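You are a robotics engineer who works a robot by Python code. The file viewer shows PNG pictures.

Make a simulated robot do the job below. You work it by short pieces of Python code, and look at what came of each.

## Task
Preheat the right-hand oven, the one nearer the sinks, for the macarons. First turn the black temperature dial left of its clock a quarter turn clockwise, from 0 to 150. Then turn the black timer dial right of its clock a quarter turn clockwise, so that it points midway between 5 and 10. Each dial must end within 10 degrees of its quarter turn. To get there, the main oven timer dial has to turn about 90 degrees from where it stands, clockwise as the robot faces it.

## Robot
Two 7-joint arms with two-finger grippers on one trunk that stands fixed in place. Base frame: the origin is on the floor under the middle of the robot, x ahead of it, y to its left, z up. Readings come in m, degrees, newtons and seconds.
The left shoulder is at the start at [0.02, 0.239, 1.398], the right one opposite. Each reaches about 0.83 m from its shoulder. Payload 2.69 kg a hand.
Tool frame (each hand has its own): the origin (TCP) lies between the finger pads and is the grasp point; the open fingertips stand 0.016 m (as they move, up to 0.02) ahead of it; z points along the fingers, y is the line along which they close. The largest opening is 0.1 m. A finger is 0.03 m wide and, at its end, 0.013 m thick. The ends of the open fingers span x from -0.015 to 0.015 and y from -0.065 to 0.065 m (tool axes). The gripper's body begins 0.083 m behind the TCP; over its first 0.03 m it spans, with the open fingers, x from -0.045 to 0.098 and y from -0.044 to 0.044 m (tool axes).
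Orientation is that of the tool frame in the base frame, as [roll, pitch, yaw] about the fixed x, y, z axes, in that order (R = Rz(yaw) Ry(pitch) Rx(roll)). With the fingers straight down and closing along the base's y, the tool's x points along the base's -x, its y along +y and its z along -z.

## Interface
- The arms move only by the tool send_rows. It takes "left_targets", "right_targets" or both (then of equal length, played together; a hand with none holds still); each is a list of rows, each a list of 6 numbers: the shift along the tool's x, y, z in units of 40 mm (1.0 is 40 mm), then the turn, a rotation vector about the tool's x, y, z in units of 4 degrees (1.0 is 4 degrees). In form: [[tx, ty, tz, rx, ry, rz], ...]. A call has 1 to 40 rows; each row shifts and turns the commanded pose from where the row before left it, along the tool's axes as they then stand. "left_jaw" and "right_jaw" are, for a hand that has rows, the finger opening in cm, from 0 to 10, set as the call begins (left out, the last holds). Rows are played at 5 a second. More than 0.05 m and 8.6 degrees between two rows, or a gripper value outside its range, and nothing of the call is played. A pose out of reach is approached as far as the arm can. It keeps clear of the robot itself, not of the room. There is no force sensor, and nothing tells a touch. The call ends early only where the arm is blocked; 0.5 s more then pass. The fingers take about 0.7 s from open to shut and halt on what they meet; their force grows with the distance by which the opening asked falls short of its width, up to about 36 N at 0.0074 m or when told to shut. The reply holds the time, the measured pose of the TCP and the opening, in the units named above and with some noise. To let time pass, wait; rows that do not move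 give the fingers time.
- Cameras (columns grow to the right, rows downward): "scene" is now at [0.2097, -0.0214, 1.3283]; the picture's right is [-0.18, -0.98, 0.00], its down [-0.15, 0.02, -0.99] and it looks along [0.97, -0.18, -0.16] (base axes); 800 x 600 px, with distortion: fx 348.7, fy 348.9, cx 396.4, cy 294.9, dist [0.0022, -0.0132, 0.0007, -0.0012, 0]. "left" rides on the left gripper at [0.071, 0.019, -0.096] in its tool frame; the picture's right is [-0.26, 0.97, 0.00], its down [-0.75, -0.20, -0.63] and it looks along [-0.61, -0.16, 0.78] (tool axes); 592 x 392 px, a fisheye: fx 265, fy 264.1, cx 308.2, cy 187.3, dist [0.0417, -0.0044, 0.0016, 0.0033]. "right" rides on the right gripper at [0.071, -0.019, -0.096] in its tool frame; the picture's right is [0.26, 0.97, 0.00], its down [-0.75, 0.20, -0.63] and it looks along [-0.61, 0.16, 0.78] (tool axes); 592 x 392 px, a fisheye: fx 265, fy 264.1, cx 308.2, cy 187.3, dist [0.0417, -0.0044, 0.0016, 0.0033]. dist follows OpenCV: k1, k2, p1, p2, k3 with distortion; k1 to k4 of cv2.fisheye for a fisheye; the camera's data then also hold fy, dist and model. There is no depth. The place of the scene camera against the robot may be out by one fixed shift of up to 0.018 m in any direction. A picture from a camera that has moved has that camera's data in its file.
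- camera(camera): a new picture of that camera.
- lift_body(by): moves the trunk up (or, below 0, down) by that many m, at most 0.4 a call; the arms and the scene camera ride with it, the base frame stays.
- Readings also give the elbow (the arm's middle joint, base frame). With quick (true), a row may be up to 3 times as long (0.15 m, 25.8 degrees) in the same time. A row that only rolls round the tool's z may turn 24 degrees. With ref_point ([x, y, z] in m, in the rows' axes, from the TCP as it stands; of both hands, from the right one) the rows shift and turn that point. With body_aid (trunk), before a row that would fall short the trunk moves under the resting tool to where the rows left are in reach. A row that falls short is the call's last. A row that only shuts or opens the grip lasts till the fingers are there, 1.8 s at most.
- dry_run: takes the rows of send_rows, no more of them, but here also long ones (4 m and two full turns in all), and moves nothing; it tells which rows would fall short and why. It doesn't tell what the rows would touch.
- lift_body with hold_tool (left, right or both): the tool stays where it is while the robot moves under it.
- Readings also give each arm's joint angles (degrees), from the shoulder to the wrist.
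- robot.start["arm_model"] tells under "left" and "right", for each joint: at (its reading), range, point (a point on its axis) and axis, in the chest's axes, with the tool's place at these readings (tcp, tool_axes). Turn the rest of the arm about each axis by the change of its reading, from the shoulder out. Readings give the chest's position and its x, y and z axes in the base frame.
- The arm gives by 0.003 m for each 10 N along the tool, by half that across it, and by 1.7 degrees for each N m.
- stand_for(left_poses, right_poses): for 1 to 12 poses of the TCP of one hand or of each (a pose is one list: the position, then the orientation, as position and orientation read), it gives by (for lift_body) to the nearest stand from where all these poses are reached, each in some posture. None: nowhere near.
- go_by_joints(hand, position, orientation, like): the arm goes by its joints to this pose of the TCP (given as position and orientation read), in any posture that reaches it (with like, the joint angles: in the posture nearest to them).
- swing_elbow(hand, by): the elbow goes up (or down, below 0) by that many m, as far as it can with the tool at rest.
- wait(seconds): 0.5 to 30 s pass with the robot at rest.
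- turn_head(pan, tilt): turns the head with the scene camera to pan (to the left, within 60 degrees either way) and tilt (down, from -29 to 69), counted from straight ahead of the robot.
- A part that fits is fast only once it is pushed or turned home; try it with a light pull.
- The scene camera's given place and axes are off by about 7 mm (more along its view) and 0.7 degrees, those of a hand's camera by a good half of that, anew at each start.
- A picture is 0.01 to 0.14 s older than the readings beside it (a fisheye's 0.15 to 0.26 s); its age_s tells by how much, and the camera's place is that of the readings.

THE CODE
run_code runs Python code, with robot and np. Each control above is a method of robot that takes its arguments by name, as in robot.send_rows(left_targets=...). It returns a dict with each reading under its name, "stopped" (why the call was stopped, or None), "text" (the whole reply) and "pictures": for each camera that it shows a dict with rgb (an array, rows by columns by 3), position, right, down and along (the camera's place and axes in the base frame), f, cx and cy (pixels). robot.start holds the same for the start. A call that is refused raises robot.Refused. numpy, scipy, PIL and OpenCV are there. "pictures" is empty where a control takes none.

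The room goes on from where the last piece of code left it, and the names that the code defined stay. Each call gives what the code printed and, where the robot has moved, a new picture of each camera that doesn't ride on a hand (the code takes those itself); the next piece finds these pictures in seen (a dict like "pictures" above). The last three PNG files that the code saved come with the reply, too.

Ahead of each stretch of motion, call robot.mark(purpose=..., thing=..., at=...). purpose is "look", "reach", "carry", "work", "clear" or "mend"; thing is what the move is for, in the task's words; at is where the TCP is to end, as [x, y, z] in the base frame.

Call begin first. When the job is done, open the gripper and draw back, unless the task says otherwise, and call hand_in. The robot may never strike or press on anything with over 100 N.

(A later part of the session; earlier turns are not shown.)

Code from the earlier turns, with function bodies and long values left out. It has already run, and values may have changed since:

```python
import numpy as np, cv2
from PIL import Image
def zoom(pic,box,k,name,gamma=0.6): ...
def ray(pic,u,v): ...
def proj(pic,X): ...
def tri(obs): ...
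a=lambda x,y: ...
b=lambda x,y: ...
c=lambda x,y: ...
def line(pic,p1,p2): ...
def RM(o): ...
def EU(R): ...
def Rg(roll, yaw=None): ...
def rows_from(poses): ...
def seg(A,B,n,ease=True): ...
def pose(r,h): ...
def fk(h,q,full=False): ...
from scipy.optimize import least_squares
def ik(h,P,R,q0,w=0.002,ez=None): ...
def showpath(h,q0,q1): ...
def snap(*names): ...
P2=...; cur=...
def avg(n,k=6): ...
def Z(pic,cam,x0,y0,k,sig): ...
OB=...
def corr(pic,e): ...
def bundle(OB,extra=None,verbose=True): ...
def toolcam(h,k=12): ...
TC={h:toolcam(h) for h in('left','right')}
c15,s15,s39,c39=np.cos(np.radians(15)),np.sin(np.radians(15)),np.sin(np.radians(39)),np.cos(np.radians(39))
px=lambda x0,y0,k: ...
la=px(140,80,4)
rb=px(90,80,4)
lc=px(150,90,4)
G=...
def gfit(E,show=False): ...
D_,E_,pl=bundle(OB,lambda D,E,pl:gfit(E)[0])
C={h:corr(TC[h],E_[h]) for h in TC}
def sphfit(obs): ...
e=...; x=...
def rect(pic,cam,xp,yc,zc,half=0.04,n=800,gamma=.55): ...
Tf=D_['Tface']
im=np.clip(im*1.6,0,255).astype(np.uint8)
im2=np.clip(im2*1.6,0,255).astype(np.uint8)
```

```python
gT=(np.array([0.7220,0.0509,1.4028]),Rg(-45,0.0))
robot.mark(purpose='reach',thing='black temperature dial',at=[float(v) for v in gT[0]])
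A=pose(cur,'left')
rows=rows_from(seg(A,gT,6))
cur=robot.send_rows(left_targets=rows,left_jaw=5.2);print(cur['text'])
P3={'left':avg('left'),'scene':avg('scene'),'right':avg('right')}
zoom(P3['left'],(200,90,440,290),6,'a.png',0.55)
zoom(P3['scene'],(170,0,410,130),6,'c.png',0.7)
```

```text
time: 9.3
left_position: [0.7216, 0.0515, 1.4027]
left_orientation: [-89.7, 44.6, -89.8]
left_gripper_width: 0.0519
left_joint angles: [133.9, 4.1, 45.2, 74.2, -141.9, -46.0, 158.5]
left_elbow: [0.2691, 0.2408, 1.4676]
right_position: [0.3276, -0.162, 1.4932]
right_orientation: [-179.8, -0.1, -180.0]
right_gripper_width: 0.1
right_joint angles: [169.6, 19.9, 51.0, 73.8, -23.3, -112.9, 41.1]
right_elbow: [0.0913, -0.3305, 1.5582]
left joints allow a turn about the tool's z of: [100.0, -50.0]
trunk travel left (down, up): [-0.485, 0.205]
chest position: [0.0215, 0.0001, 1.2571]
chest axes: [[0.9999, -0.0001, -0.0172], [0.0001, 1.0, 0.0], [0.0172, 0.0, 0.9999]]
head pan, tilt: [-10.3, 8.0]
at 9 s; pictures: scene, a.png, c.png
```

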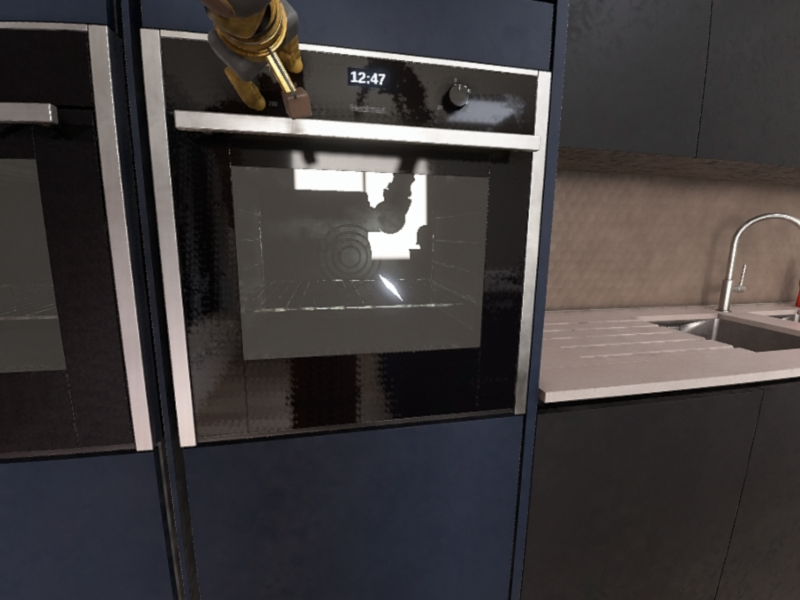

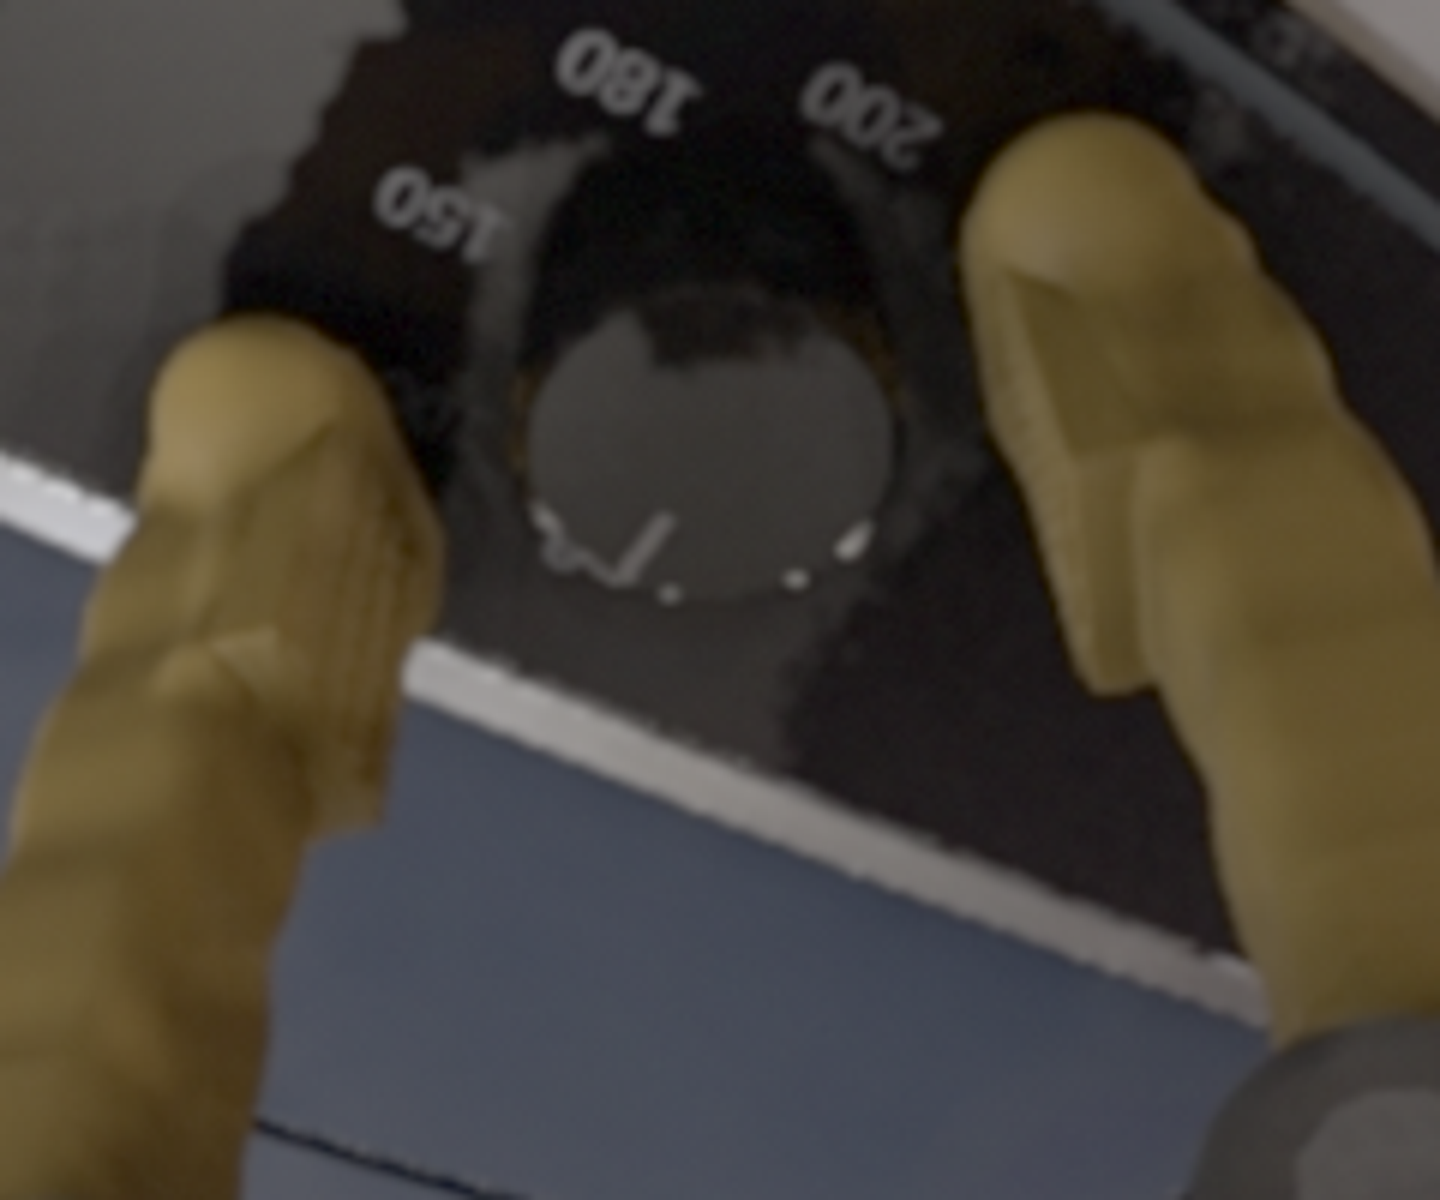

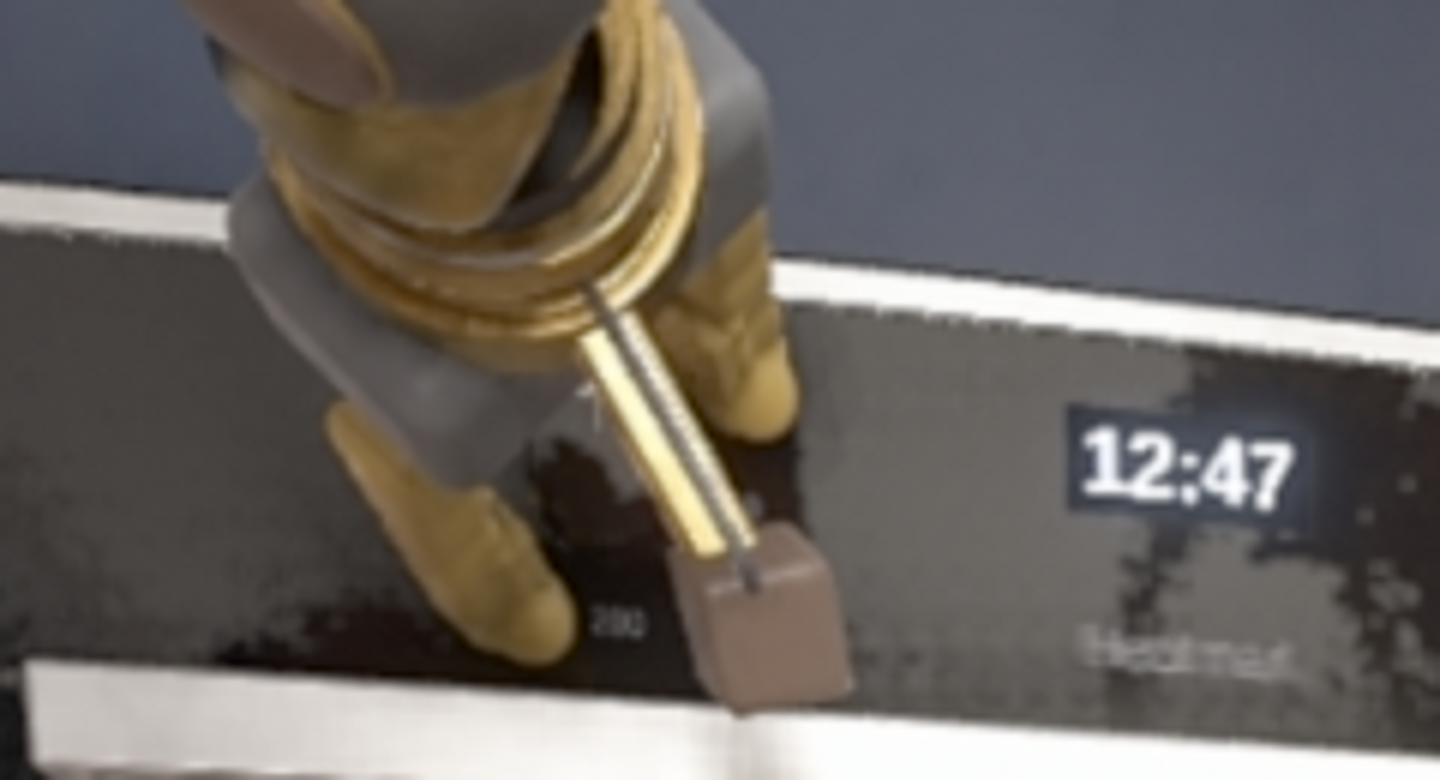

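```python
a3=Z(P3['left'],'left',200,90,6,.5)
OB['T150'].append(a3(440,213));OB['T180'].append(a3(627,82));OB['T200'].append(a3(871,115));OB['Tface'].append(a3(711,449,2));OB['Tmark'].append(a3(646,549))
D_,E_,pl=bundle(OB,lambda D,E,pl:gfit(E)[0])
P,R=pose(cur,'left');print('dial face in tool',R.T@(D_['Tface']-P),'panel',pl[0]+pl[1]*.05-P[0])
Tf=D_['Tface']
im=rect(P3['left'],'left',Tf[0],Tf[1],Tf[2]);im=np.clip(im*1.6,0,255).astype(np.uint8)
cv2.circle(im,(400,400),165,(255,0,0),1);cv2.drawMarker(im,(400,400),(255,0,0));Image.fromarray(im).save('a.png')
```

```text
colon [ 0.7444 -0.0836  1.4197] [0.0015 0.0011 0.0012] [0.9 1.9 0.2 0.3 0.4 0.4 0.2]
T0 [0.7443 0.0514 1.4301] [0.0015 0.0009 0.0012] [0.2 0.5 0.4 0.3 0.2]
T100 [0.7442 0.0319 1.4224] [0.0015 0.0009 0.0012] [0.6 0.5 0.5 0.1]
T150 [0.7443 0.0236 1.4026] [0.0015 0.0008 0.0012] [1.1 0.7 0.2 0.5 0.5 0.4]
T180 [0.7441 0.0317 1.3834] [0.0015 0.0008 0.0012] [1.3 0.1 0.5 0.2 1.1 0.5 0.2 0.3]
T200 [0.7445 0.0513 1.3755] [0.0015 0.0008 0.0012] [0.3 0.4 0.5 0.6 0.6 0.3 0.5]
T230 [0.7445 0.0706 1.3834] [0.0015 0.0008 0.0012] [0.5 0.4 0.4 0.4 0.1 0.3]
Tface [0.7255 0.0508 1.4019] [0.0015 0.0008 0.0012] [0.8 1.1 0.3 0.9 0.9 0.5]
Tmark [0.7253 0.0511 1.4132] [0.0014 0.0008 0.0012] [0.9 0.5 0.3 0.6 0.1 0.7]
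Mface [ 0.7248 -0.2173  1.4018] [0.0019 0.0014 0.0013] [0.7 0.3 0.3 0.8]
Mmark [ 0.7246 -0.2178  1.4131] [0.0019 0.0014 0.0013] [0.5 0.1 0.5 0.4]
M0 [ 0.7438 -0.2176  1.4302] [0.0019 0.0015 0.0013] [1.  0.4 0.4 1.5]
M5 [ 0.7438 -0.2412  1.417 ] [0.0019 0.0016 0.0014] [0.1 0.4 0.5]
M10 [ 0.7438 -0.241   1.3888] [0.002  0.0016 0.0015] [1.4 0.2 0.9]
M15 [ 0.7438 -0.218   1.3757] [0.0019 0.0017 0.0015] [0.  0.1]
M20 [ 0.7439 -0.1942  1.3887] [0.0018 0.0014 0.0013] [0.5 0.1 0.5 0.6 0.2]
corner [0.7426 0.1888 1.448 ] [0.0024 0.0014 0.0014] [0.3 0.6 0.5]
hTL [0.6942 0.1614 1.3434] [0.0023 0.0011 0.0014] [0.1 0.2 0.2 0. ]
scene [ 0.0038 -0.0011 -0.0162] [-0.57  0.6  -0.37]
left [-0.0024  0.0037 -0.0088] [-0.04 -0.25  0.01]
right [-0.001  -0.0003  0.0081] [-0.19 -0.15  0.03]
plane [0.7443 0.0022 0.019 ] [0.0014 0.0049 0.0008]
dial face in tool [0.0011 0.     0.0039] panel 0.02279554078563195
at 9 s; pictures: a.png
```

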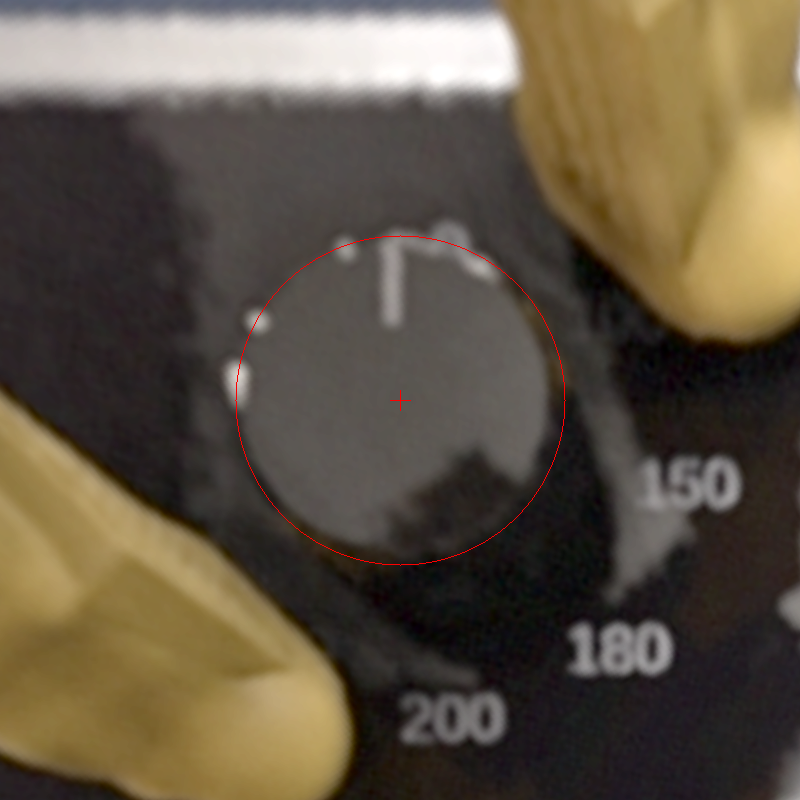

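```python
robot.mark(purpose='work',thing='black temperature dial',at=[float(v) for v in gT[0]])
cur=robot.send_rows(left_targets=[[0]*6],left_jaw=2.2)
print(cur['left_position'],cur['left_orientation'],cur['left_gripper_width'],cur['stopped'])
P4={'left':avg('left',3)}
zoom(P4['left'],(200,90,440,290),5,'a.png',0.55)
def turnrows(deg,n=13):
    t=np.linspace(0,1,n+1);t=.6*t+.4*(3*t*t-2*t**3);return [[0,0,0,0,0,float(x)] for x in np.diff(t)*deg/4]
if 0.028<cur['left_gripper_width']<0.04:
    cur=robot.send_rows(left_targets=turnrows(90));print(cur['text'])
    P5={'left':avg('left'),'scene':avg('scene')}
    zoom(P5['left'],(200,90,440,290),5,'b.png',0.55)
    im=rect(P5['left'],'left',Tf[0],Tf[1],Tf[2]);im=np.clip(im*1.6,0,255).astype(np.uint8)
    cv2.circle(im,(400,400),165,(255,0,0),1);cv2.drawMarker(im,(400,400),(255,0,0));Image.fromarray(im).save('c.png')
```

```text
[0.7221, 0.0525, 1.402] [-90.0, 44.6, -89.9] 0.0341 None
time: 12.9
left_position: [0.7221, 0.052, 1.4021]
left_orientation: [90.1, 45.1, 90.0]
left_gripper_width: 0.0341
left_joint angles: [144.2, -12.6, 18.2, 74.3, -134.4, -31.6, 92.9]
left_elbow: [0.2254, 0.1595, 1.4959]
right_position: [0.3279, -0.161, 1.4938]
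right_orientation: [-179.7, -0.1, -180.0]
right_gripper_width: 0.1
right_joint angles: [169.7, 20.0, 51.0, 74.1, -23.3, -112.8, 41.2]
right_elbow: [0.0913, -0.3305, 1.5582]
left joints allow a turn about the tool's z of: [20.0, -140.0]
trunk travel left (down, up): [-0.485, 0.205]
chest position: [0.0228, 0.0006, 1.2579]
chest axes: [[0.9998, 0.0, -0.0178], [0.0, 1.0, -0.0004], [0.0178, 0.0004, 0.9998]]
head pan, tilt: [-10.3, 8.0]
at 13 s; pictures: scene, a.png, b.png, c.png
```

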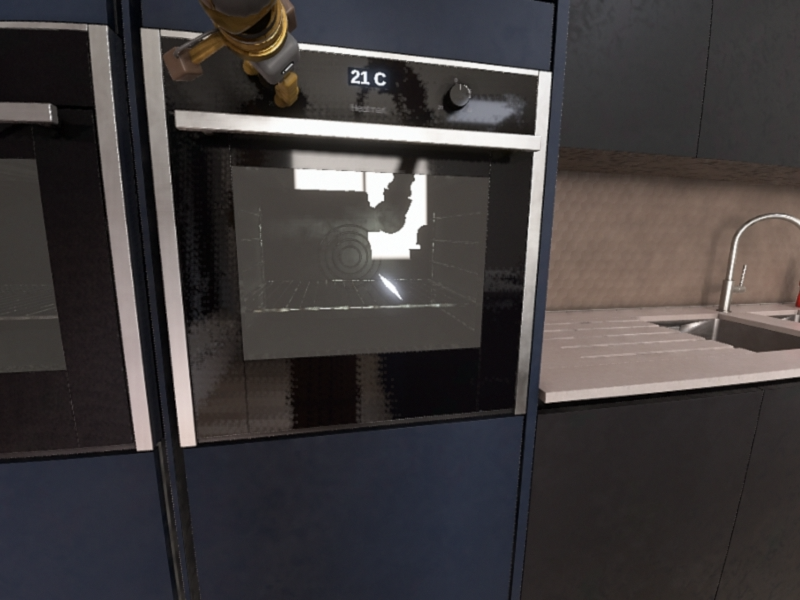

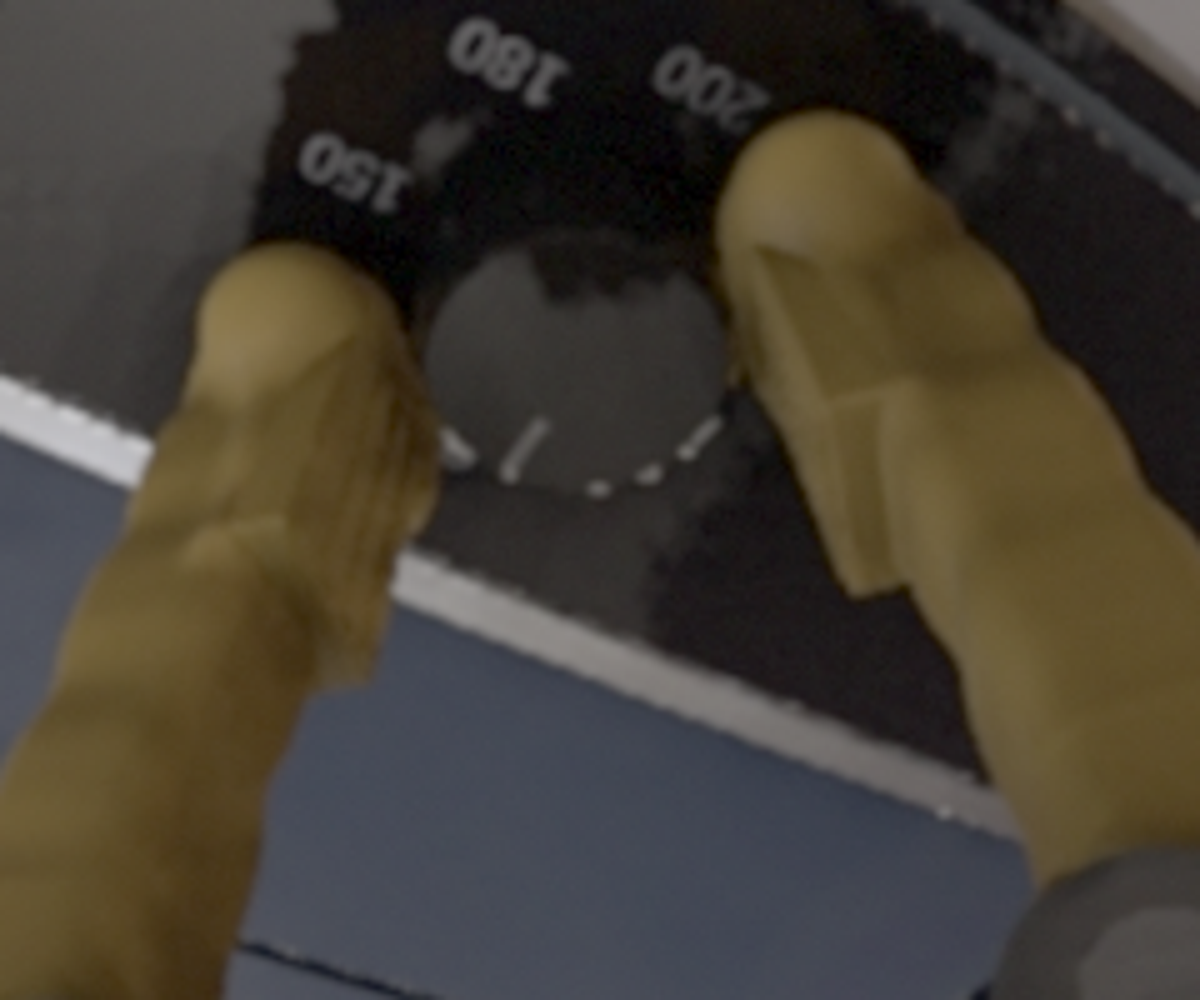

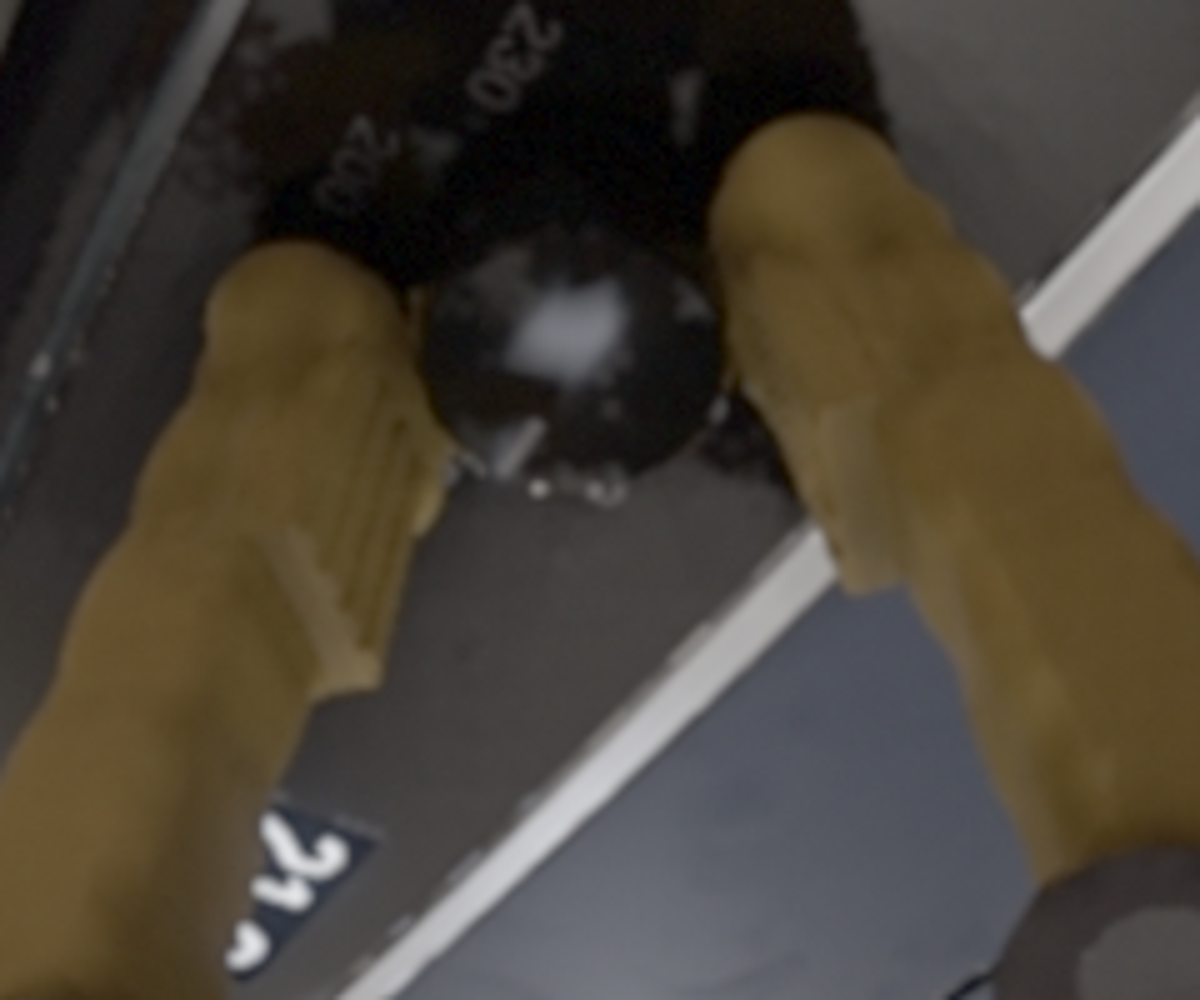

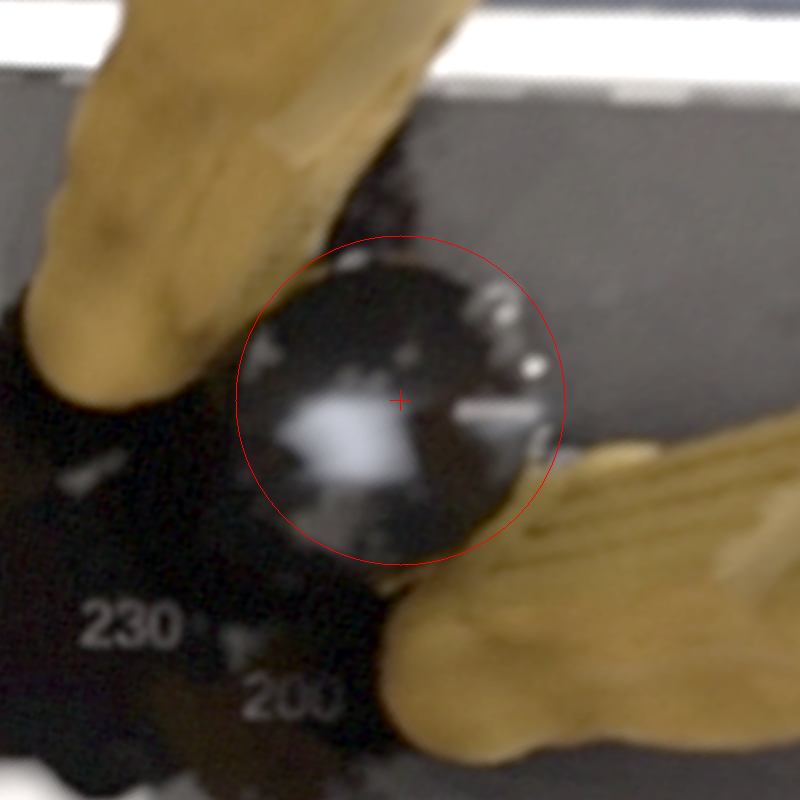

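```python
robot.mark(purpose='clear',thing='black temperature dial',at=[0.612,0.052,1.402])
t=np.linspace(0,1,7);t=.5*t+.5*(3*t*t-2*t**3)
rows=[[0]*6]*3+[[0,0,float(-x*0.11/0.04),0,0,0] for x in np.diff(t)]
d=robot.dry_run(left_targets=rows);print(d['text'])
if 'every row' in d['text']:
    cur=robot.send_rows(left_targets=rows,left_jaw=5.5);print(cur['text'])
    P6={'left':avg('left'),'scene':avg('scene')}
    im=rect(P6['left'],'left',Tf[0],Tf[1],Tf[2]);im=np.clip(im*1.6,0,255).astype(np.uint8)
    cv2.circle(im,(400,400),165,(255,0,0),1);cv2.drawMarker(im,(400,400),(255,0,0));Image.fromarray(im).save('c.png')
    A=pose(cur,'right');Mf=D_['Mface']
    preM=(np.array([0.655,Mf[1],Mf[2]]),Rg(-45,0));gM=(np.array([0.7213,Mf[1],Mf[2]]),Rg(-45,0))
    for r0 in(-45,-60,-30):
        pm=(preM[0],Rg(r0,0));g=(gM[0],Rg(r0,0));e=(gM[0],Rg(r0+95,0));bk=(gM[0]-[.11,0,0],e[1])
        print(r0,robot.dry_run(right_targets=rows_from(seg(A,pm,17))+rows_from(seg(pm,g,4))+rows_from(seg(g,e,13,False))+rows_from(seg(e,bk,5)))['text'])
```

```text
every row is in reach
time: 15.4
left_position: [0.6099, 0.051, 1.4024]
left_orientation: [90.0, 45.2, 90.0]
left_gripper_width: 0.0548
left_joint angles: [160.4, -7.4, 27.8, 102.5, -137.2, -44.5, 98.0]
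left_elbow: [0.1509, 0.185, 1.5508]
right_position: [0.3266, -0.1629, 1.4936]
right_orientation: [-179.8, -0.1, -180.0]
right_gripper_width: 0.1
right_joint angles: [169.6, 19.9, 51.0, 73.9, -23.3, -112.9, 41.2]
right_elbow: [0.0913, -0.3305, 1.5582]
left joints allow a turn about the tool's z of: [40.0, -140.0]
trunk travel left (down, up): [-0.485, 0.205]
chest position: [0.0202, 0.0008, 1.2585]
chest axes: [[0.9999, 0.0, -0.017], [0.0, 1.0, -0.0001], [0.017, 0.0001, 0.9999]]
head pan, tilt: [-10.3, 8.0]
-45 every row is in reach
-60 every row is in reach
-30 every row is in reach
at 15 s; pictures: scene, c.png
```

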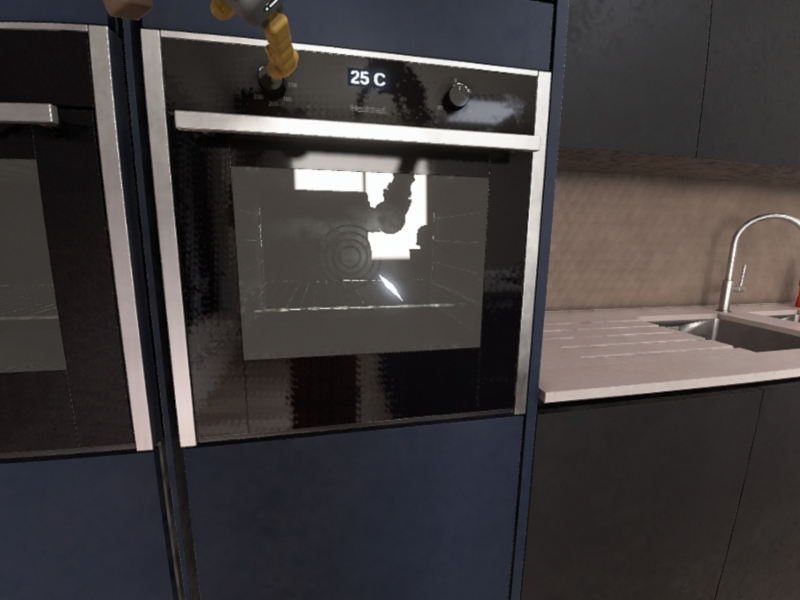

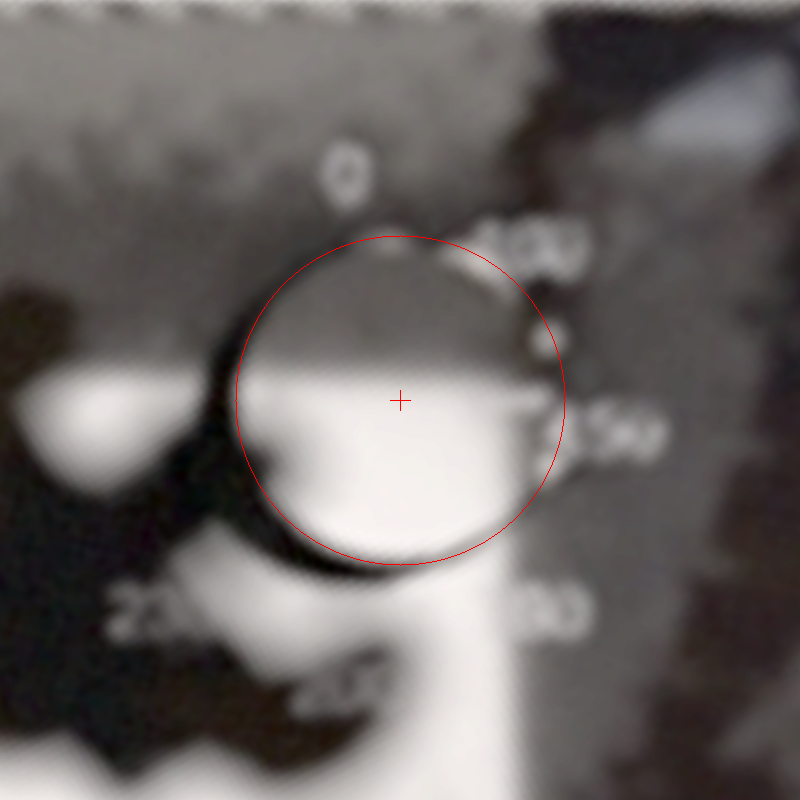

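```python
robot.mark(purpose='reach',thing='black timer dial',at=[float(v) for v in gM[0]])
cur=robot.send_rows(right_targets=rows_from(seg(pose(cur,'right'),preM,17)),right_jaw=5.2);print(cur['text'])
P7={'right':avg('right'),'scene':avg('scene')}
zoom(P7['right'],(0,0,592,392),2,'a.png',0.6)
zoom(P7['right'],(240,40,380,160),10,'b.png',0.6)
im=rect(P7['right'],'right',Mf[0],Mf[1],Mf[2])
cv2.circle(im,(400,400),165,(255,0,0),1);cv2.drawMarker(im,(400,400),(255,0,0));Image.fromarray(im).save('c.png')
```

```text
time: 20.1
left_position: [0.6101, 0.0505, 1.4021]
left_orientation: [90.2, 45.1, 90.2]
left_gripper_width: 0.0548
left_joint angles: [160.4, -7.4, 27.8, 102.5, -137.1, -44.5, 97.9]
left_elbow: [0.1506, 0.1868, 1.5488]
right_position: [0.6527, -0.2159, 1.401]
right_orientation: [-90.1, 45.1, -89.8]
right_gripper_width: 0.0515
right_joint angles: [142.3, 36.2, 45.9, 103.1, -155.9, -47.6, 64.4]
right_elbow: [0.2031, -0.4116, 1.4605]
right joints allow a turn about the tool's z of: [170.0, -270.0]
trunk travel left (down, up): [-0.485, 0.205]
chest position: [0.0205, 0.0006, 1.2584]
chest axes: [[0.9999, 0.0, -0.0172], [0.0, 1.0, 0.0001], [0.0172, -0.0001, 0.9999]]
head pan, tilt: [-10.3, 8.0]
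at 20 s; pictures: scene, a.png, b.png, c.png
```

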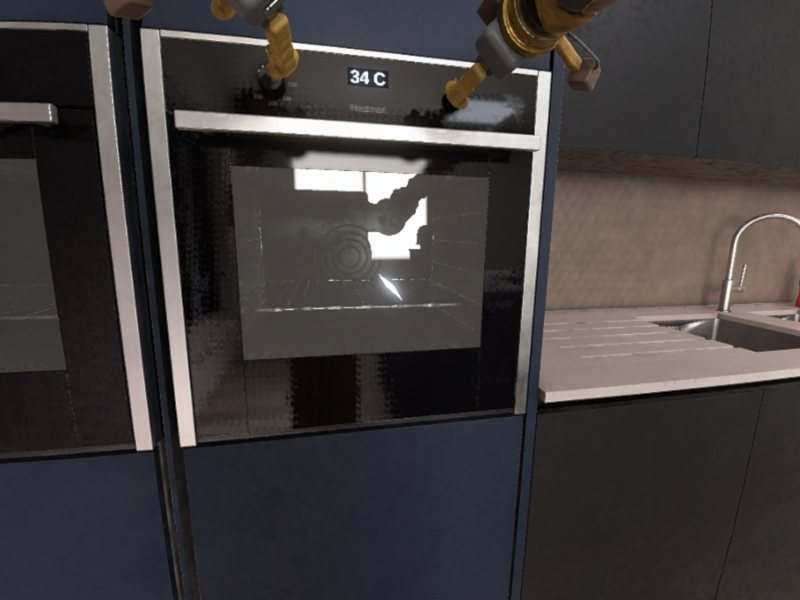

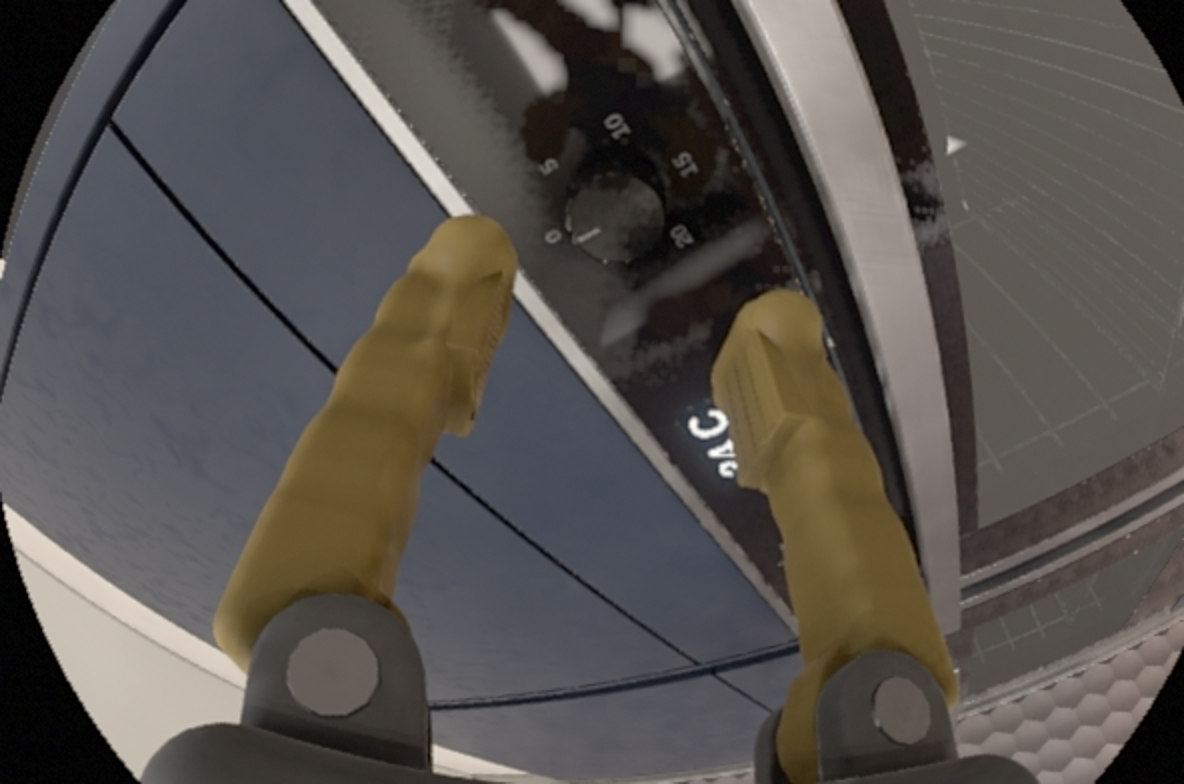

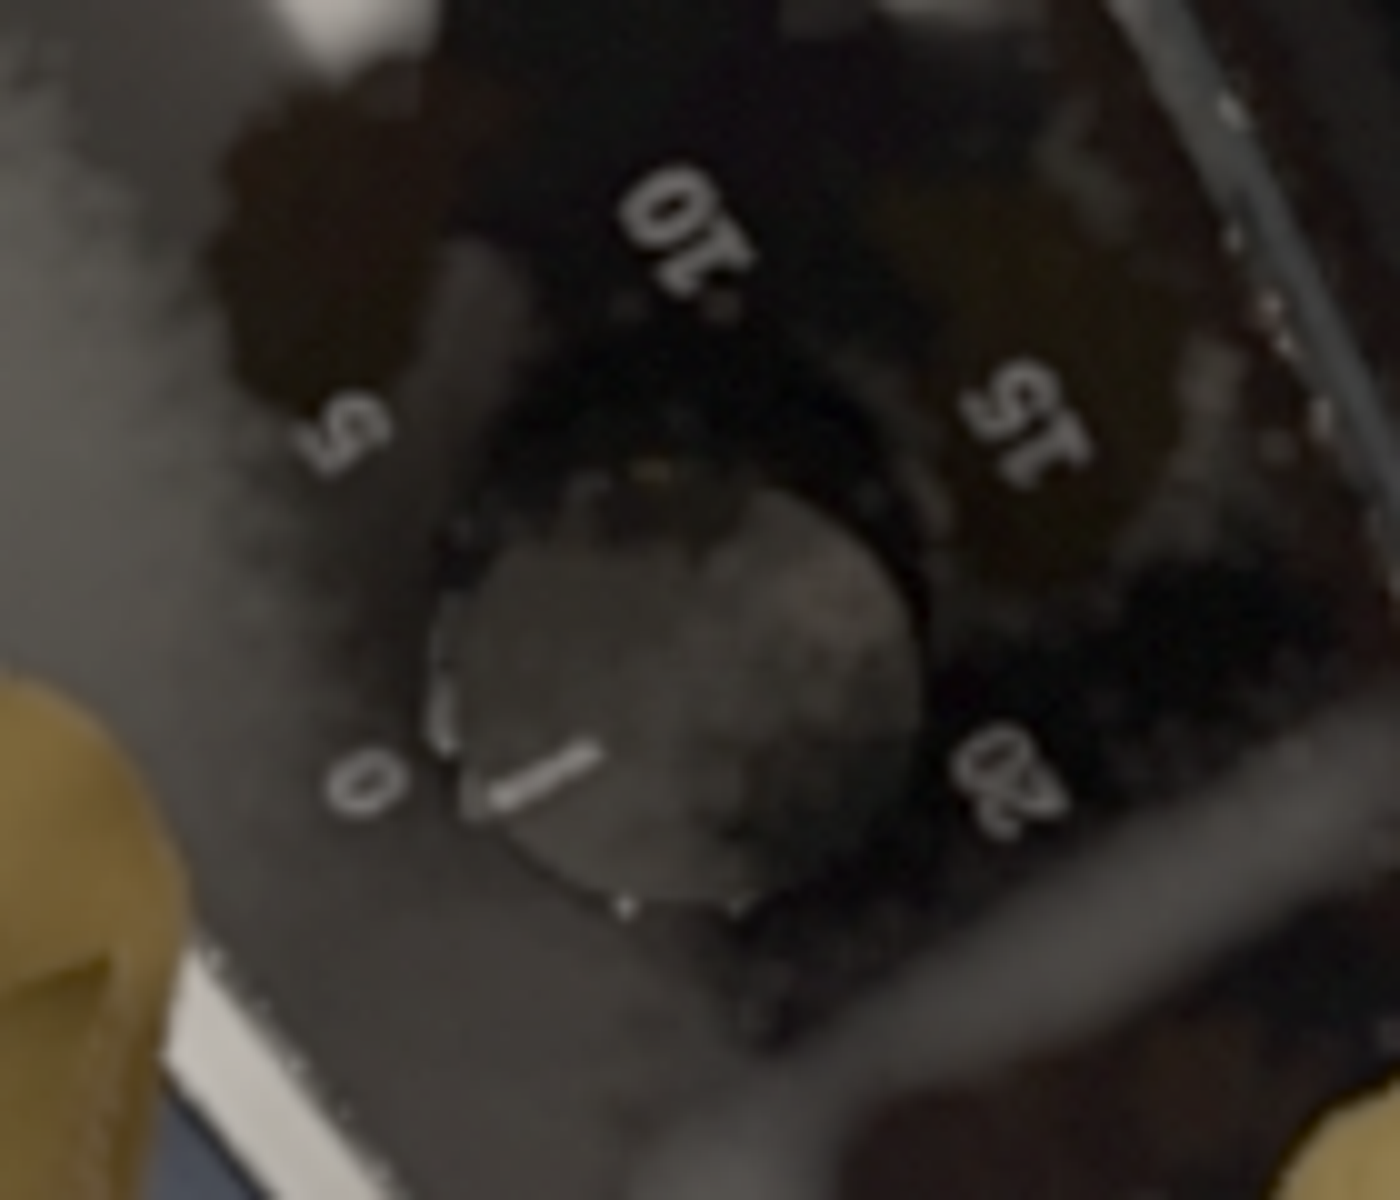

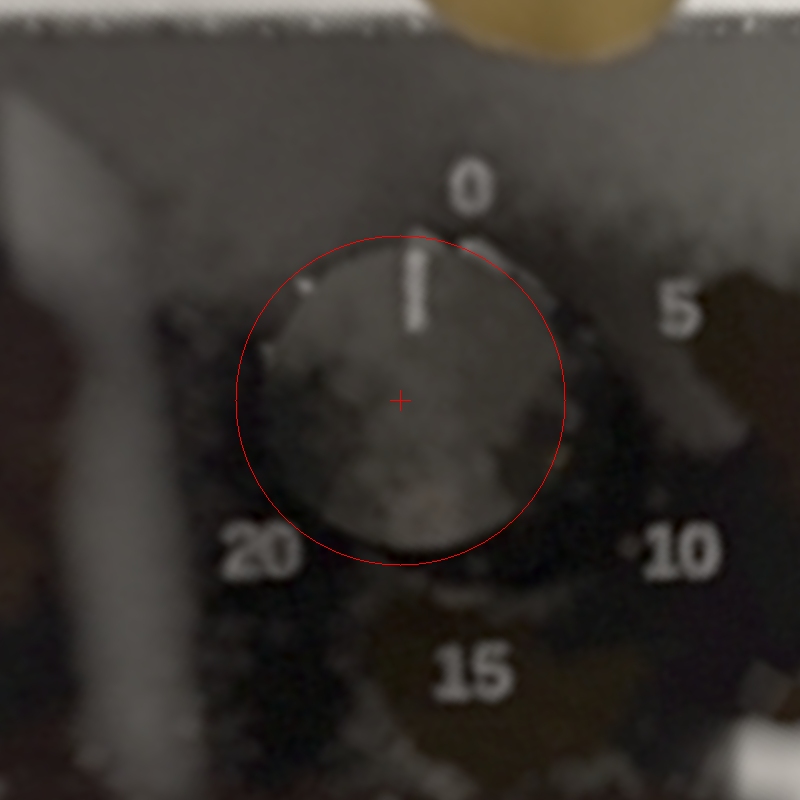

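```python
b7=Z(P7['right'],'right',240,40,10,.4)
OB['M0'].append(b7(366,784));OB['M5'].append(b7(345,434));OB['M10'].append(b7(686,231));OB['M15'].append(b7(1026,423));OB['M20'].append(b7(1008,781))
OB['Mface'].append(b7(684,690,2));OB['Mmark'].append(b7(546,774))
a5=Z(P5['left'],'left',200,90,5,.6)
OB['T230'].append(a5(516,60));OB['T200'].append(a5(357,165));OB['Tface'].append(a5(573,360,2))
D_,E_,pl=bundle(OB,lambda D,E,pl:gfit(E)[0])
rr=robot.camera(camera='right')['pictures']['right'];print(rr['position'],P7['right']['position'])
P,R=pose(cur,'right');print(P+R@TC['right']['position'])
```

```text
colon [ 0.7451 -0.0834  1.4198] [0.0012 0.0007 0.0007] [0.8 2.1 0.2 0.2 0.5 0.2 0.1]
T0 [0.7448 0.0517 1.4302] [0.0013 0.0006 0.0006] [0.2 0.5 0.4 0.3 0.2]
T100 [0.7447 0.0322 1.4225] [0.0013 0.0006 0.0007] [0.5 0.5 0.5 0.1]
T150 [0.7448 0.0239 1.4027] [0.0013 0.0005 0.0006] [1.1 0.8 0.2 0.5 0.5 0.4]
T180 [0.7447 0.032  1.3834] [0.0013 0.0005 0.0006] [1.3 0.2 0.5 0.2 1.  0.6 0.1 0.2]
T200 [0.745  0.0517 1.3754] [0.0013 0.0005 0.0006] [0.3 0.7 0.4 0.8 0.9 0.1 0.3 1.1]
T230 [0.7448 0.0709 1.3836] [0.0013 0.0005 0.0006] [0.5 0.3 0.8 0.5 0.6 0.6 1. ]
Tface [0.7268 0.0513 1.4021] [0.0013 0.0005 0.0006] [0.8 0.9 0.2 0.8 1.1 0.1 1.2]
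Tmark [0.7263 0.0516 1.4135] [0.0013 0.0005 0.0006] [0.6 0.7 0.4 0.5 0.2 1.1]
Mface [ 0.7266 -0.2179  1.4021] [0.0014 0.0009 0.0007] [1.3 0.7 0.4 0.2 1.1]
Mmark [ 0.7262 -0.2179  1.4132] [0.0013 0.0009 0.0007] [0.8 0.1 0.7 0.5 0. ]
M0 [ 0.7447 -0.2174  1.4302] [0.0013 0.0009 0.0007] [0.8 0.4 0.4 1.7 0.1]
M5 [ 0.7447 -0.2409  1.4166] [0.0014 0.0009 0.0007] [0.4 0.5 0.9 0.5]
M10 [ 0.7448 -0.2412  1.3889] [0.0014 0.0009 0.0007] [1.2 0.4 1.  0.1]
M15 [ 0.7447 -0.2179  1.3754] [0.0014 0.0008 0.0007] [0.3 0.1 0.1]
M20 [ 0.7447 -0.1939  1.3889] [0.0013 0.0008 0.0007] [0.5 0.2 0.1 1.  0.4 0.4]
corner [0.7432 0.1893 1.4483] [0.0023 0.0013 0.001 ] [0.4 0.6 0.5]
hTL [0.6946 0.1618 1.3435] [0.0022 0.001  0.001 ] [0.1 0.2 0.2 0.1]
scene [ 0.0041 -0.0012 -0.016 ] [-0.59  0.52 -0.35]
left [-0.0025  0.004  -0.0086] [-0.05 -0.19  0.03]
right [-0.001  -0.0001  0.0082] [-0.22 -0.17  0.  ]
plane [0.7448 0.0004 0.0183] [0.0012 0.0041 0.0006]
[ 0.5582 -0.2802  1.365 ] [ 0.5582 -0.2802  1.365 ]
[ 0.557  -0.2799  1.3642]
at 20 s; pictures: none, as the robot has not moved
```

```python
A=(np.array([0.6541,-0.2162,1.4015]),Rg(-45,0))
gM=(np.array([0.7220,-0.2179,1.4021]),Rg(-45,0))
robot.mark(purpose='reach',thing='black timer dial',at=[float(v) for v in gM[0]])
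cur=robot.send_rows(right_targets=rows_from(seg(A,gM,6)));print(cur['text'])
P8={'right':avg('right')}
zoom(P8['right'],(170,90,430,300),5,'b.png',0.6)
Mf=D_['Mface']
im=rect(P8['right'],'right',Mf[0],Mf[1],Mf[2])
cv2.circle(im,(400,400),160,(255,0,0),1);cv2.drawMarker(im,(400,400),(255,0,0))
# same picture in the tool frame: circle = the tool's axis at the face's depth
q=dict(TC['right']);q=corr(q,E_['right']);g=np.linspace(-.04,.04,800);Y,X=np.meshgrid(g,-g)
uv=proj(q,np.stack([X.ravel(),Y.ravel(),np.full(X.size,.0045)],1)).reshape(800,800,2).astype(np.float32)
im2=cv2.remap((255*(P8['right']['rgb']/255.)**.55).astype(np.uint8),uv[...,0],uv[...,1],cv2.INTER_CUBIC)
cv2.circle(im2,(400,400),160,(0,255,0),1);cv2.drawMarker(im2,(400,400),(0,255,0))
Image.fromarray(np.hstack([im,im2])).save('c.png')
```

```text
time: 21.9
left_position: [0.6108, 0.0505, 1.4032]
left_orientation: [90.1, 45.0, 90.0]
left_gripper_width: 0.0548
left_joint angles: [160.4, -7.4, 27.8, 102.5, -137.1, -44.5, 97.9]
left_elbow: [0.1506, 0.1868, 1.5488]
right_position: [0.7227, -0.219, 1.4047]
right_orientation: [-90.0, 45.1, -89.8]
right_gripper_width: 0.0515
right_joint angles: [134.7, 29.5, 46.7, 85.0, -155.4, -38.1, 63.5]
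right_elbow: [0.2394, -0.3797, 1.4487]
right joints allow a turn about the tool's z of: [170.0, -270.0]
trunk travel left (down, up): [-0.485, 0.205]
chest position: [0.0204, 0.0005, 1.2584]
chest axes: [[0.9999, 0.0, -0.0172], [0.0, 1.0, 0.0001], [0.0172, -0.0001, 0.9999]]
head pan, tilt: [-10.3, 8.0]
at 22 s; pictures: scene, b.png, c.png
```

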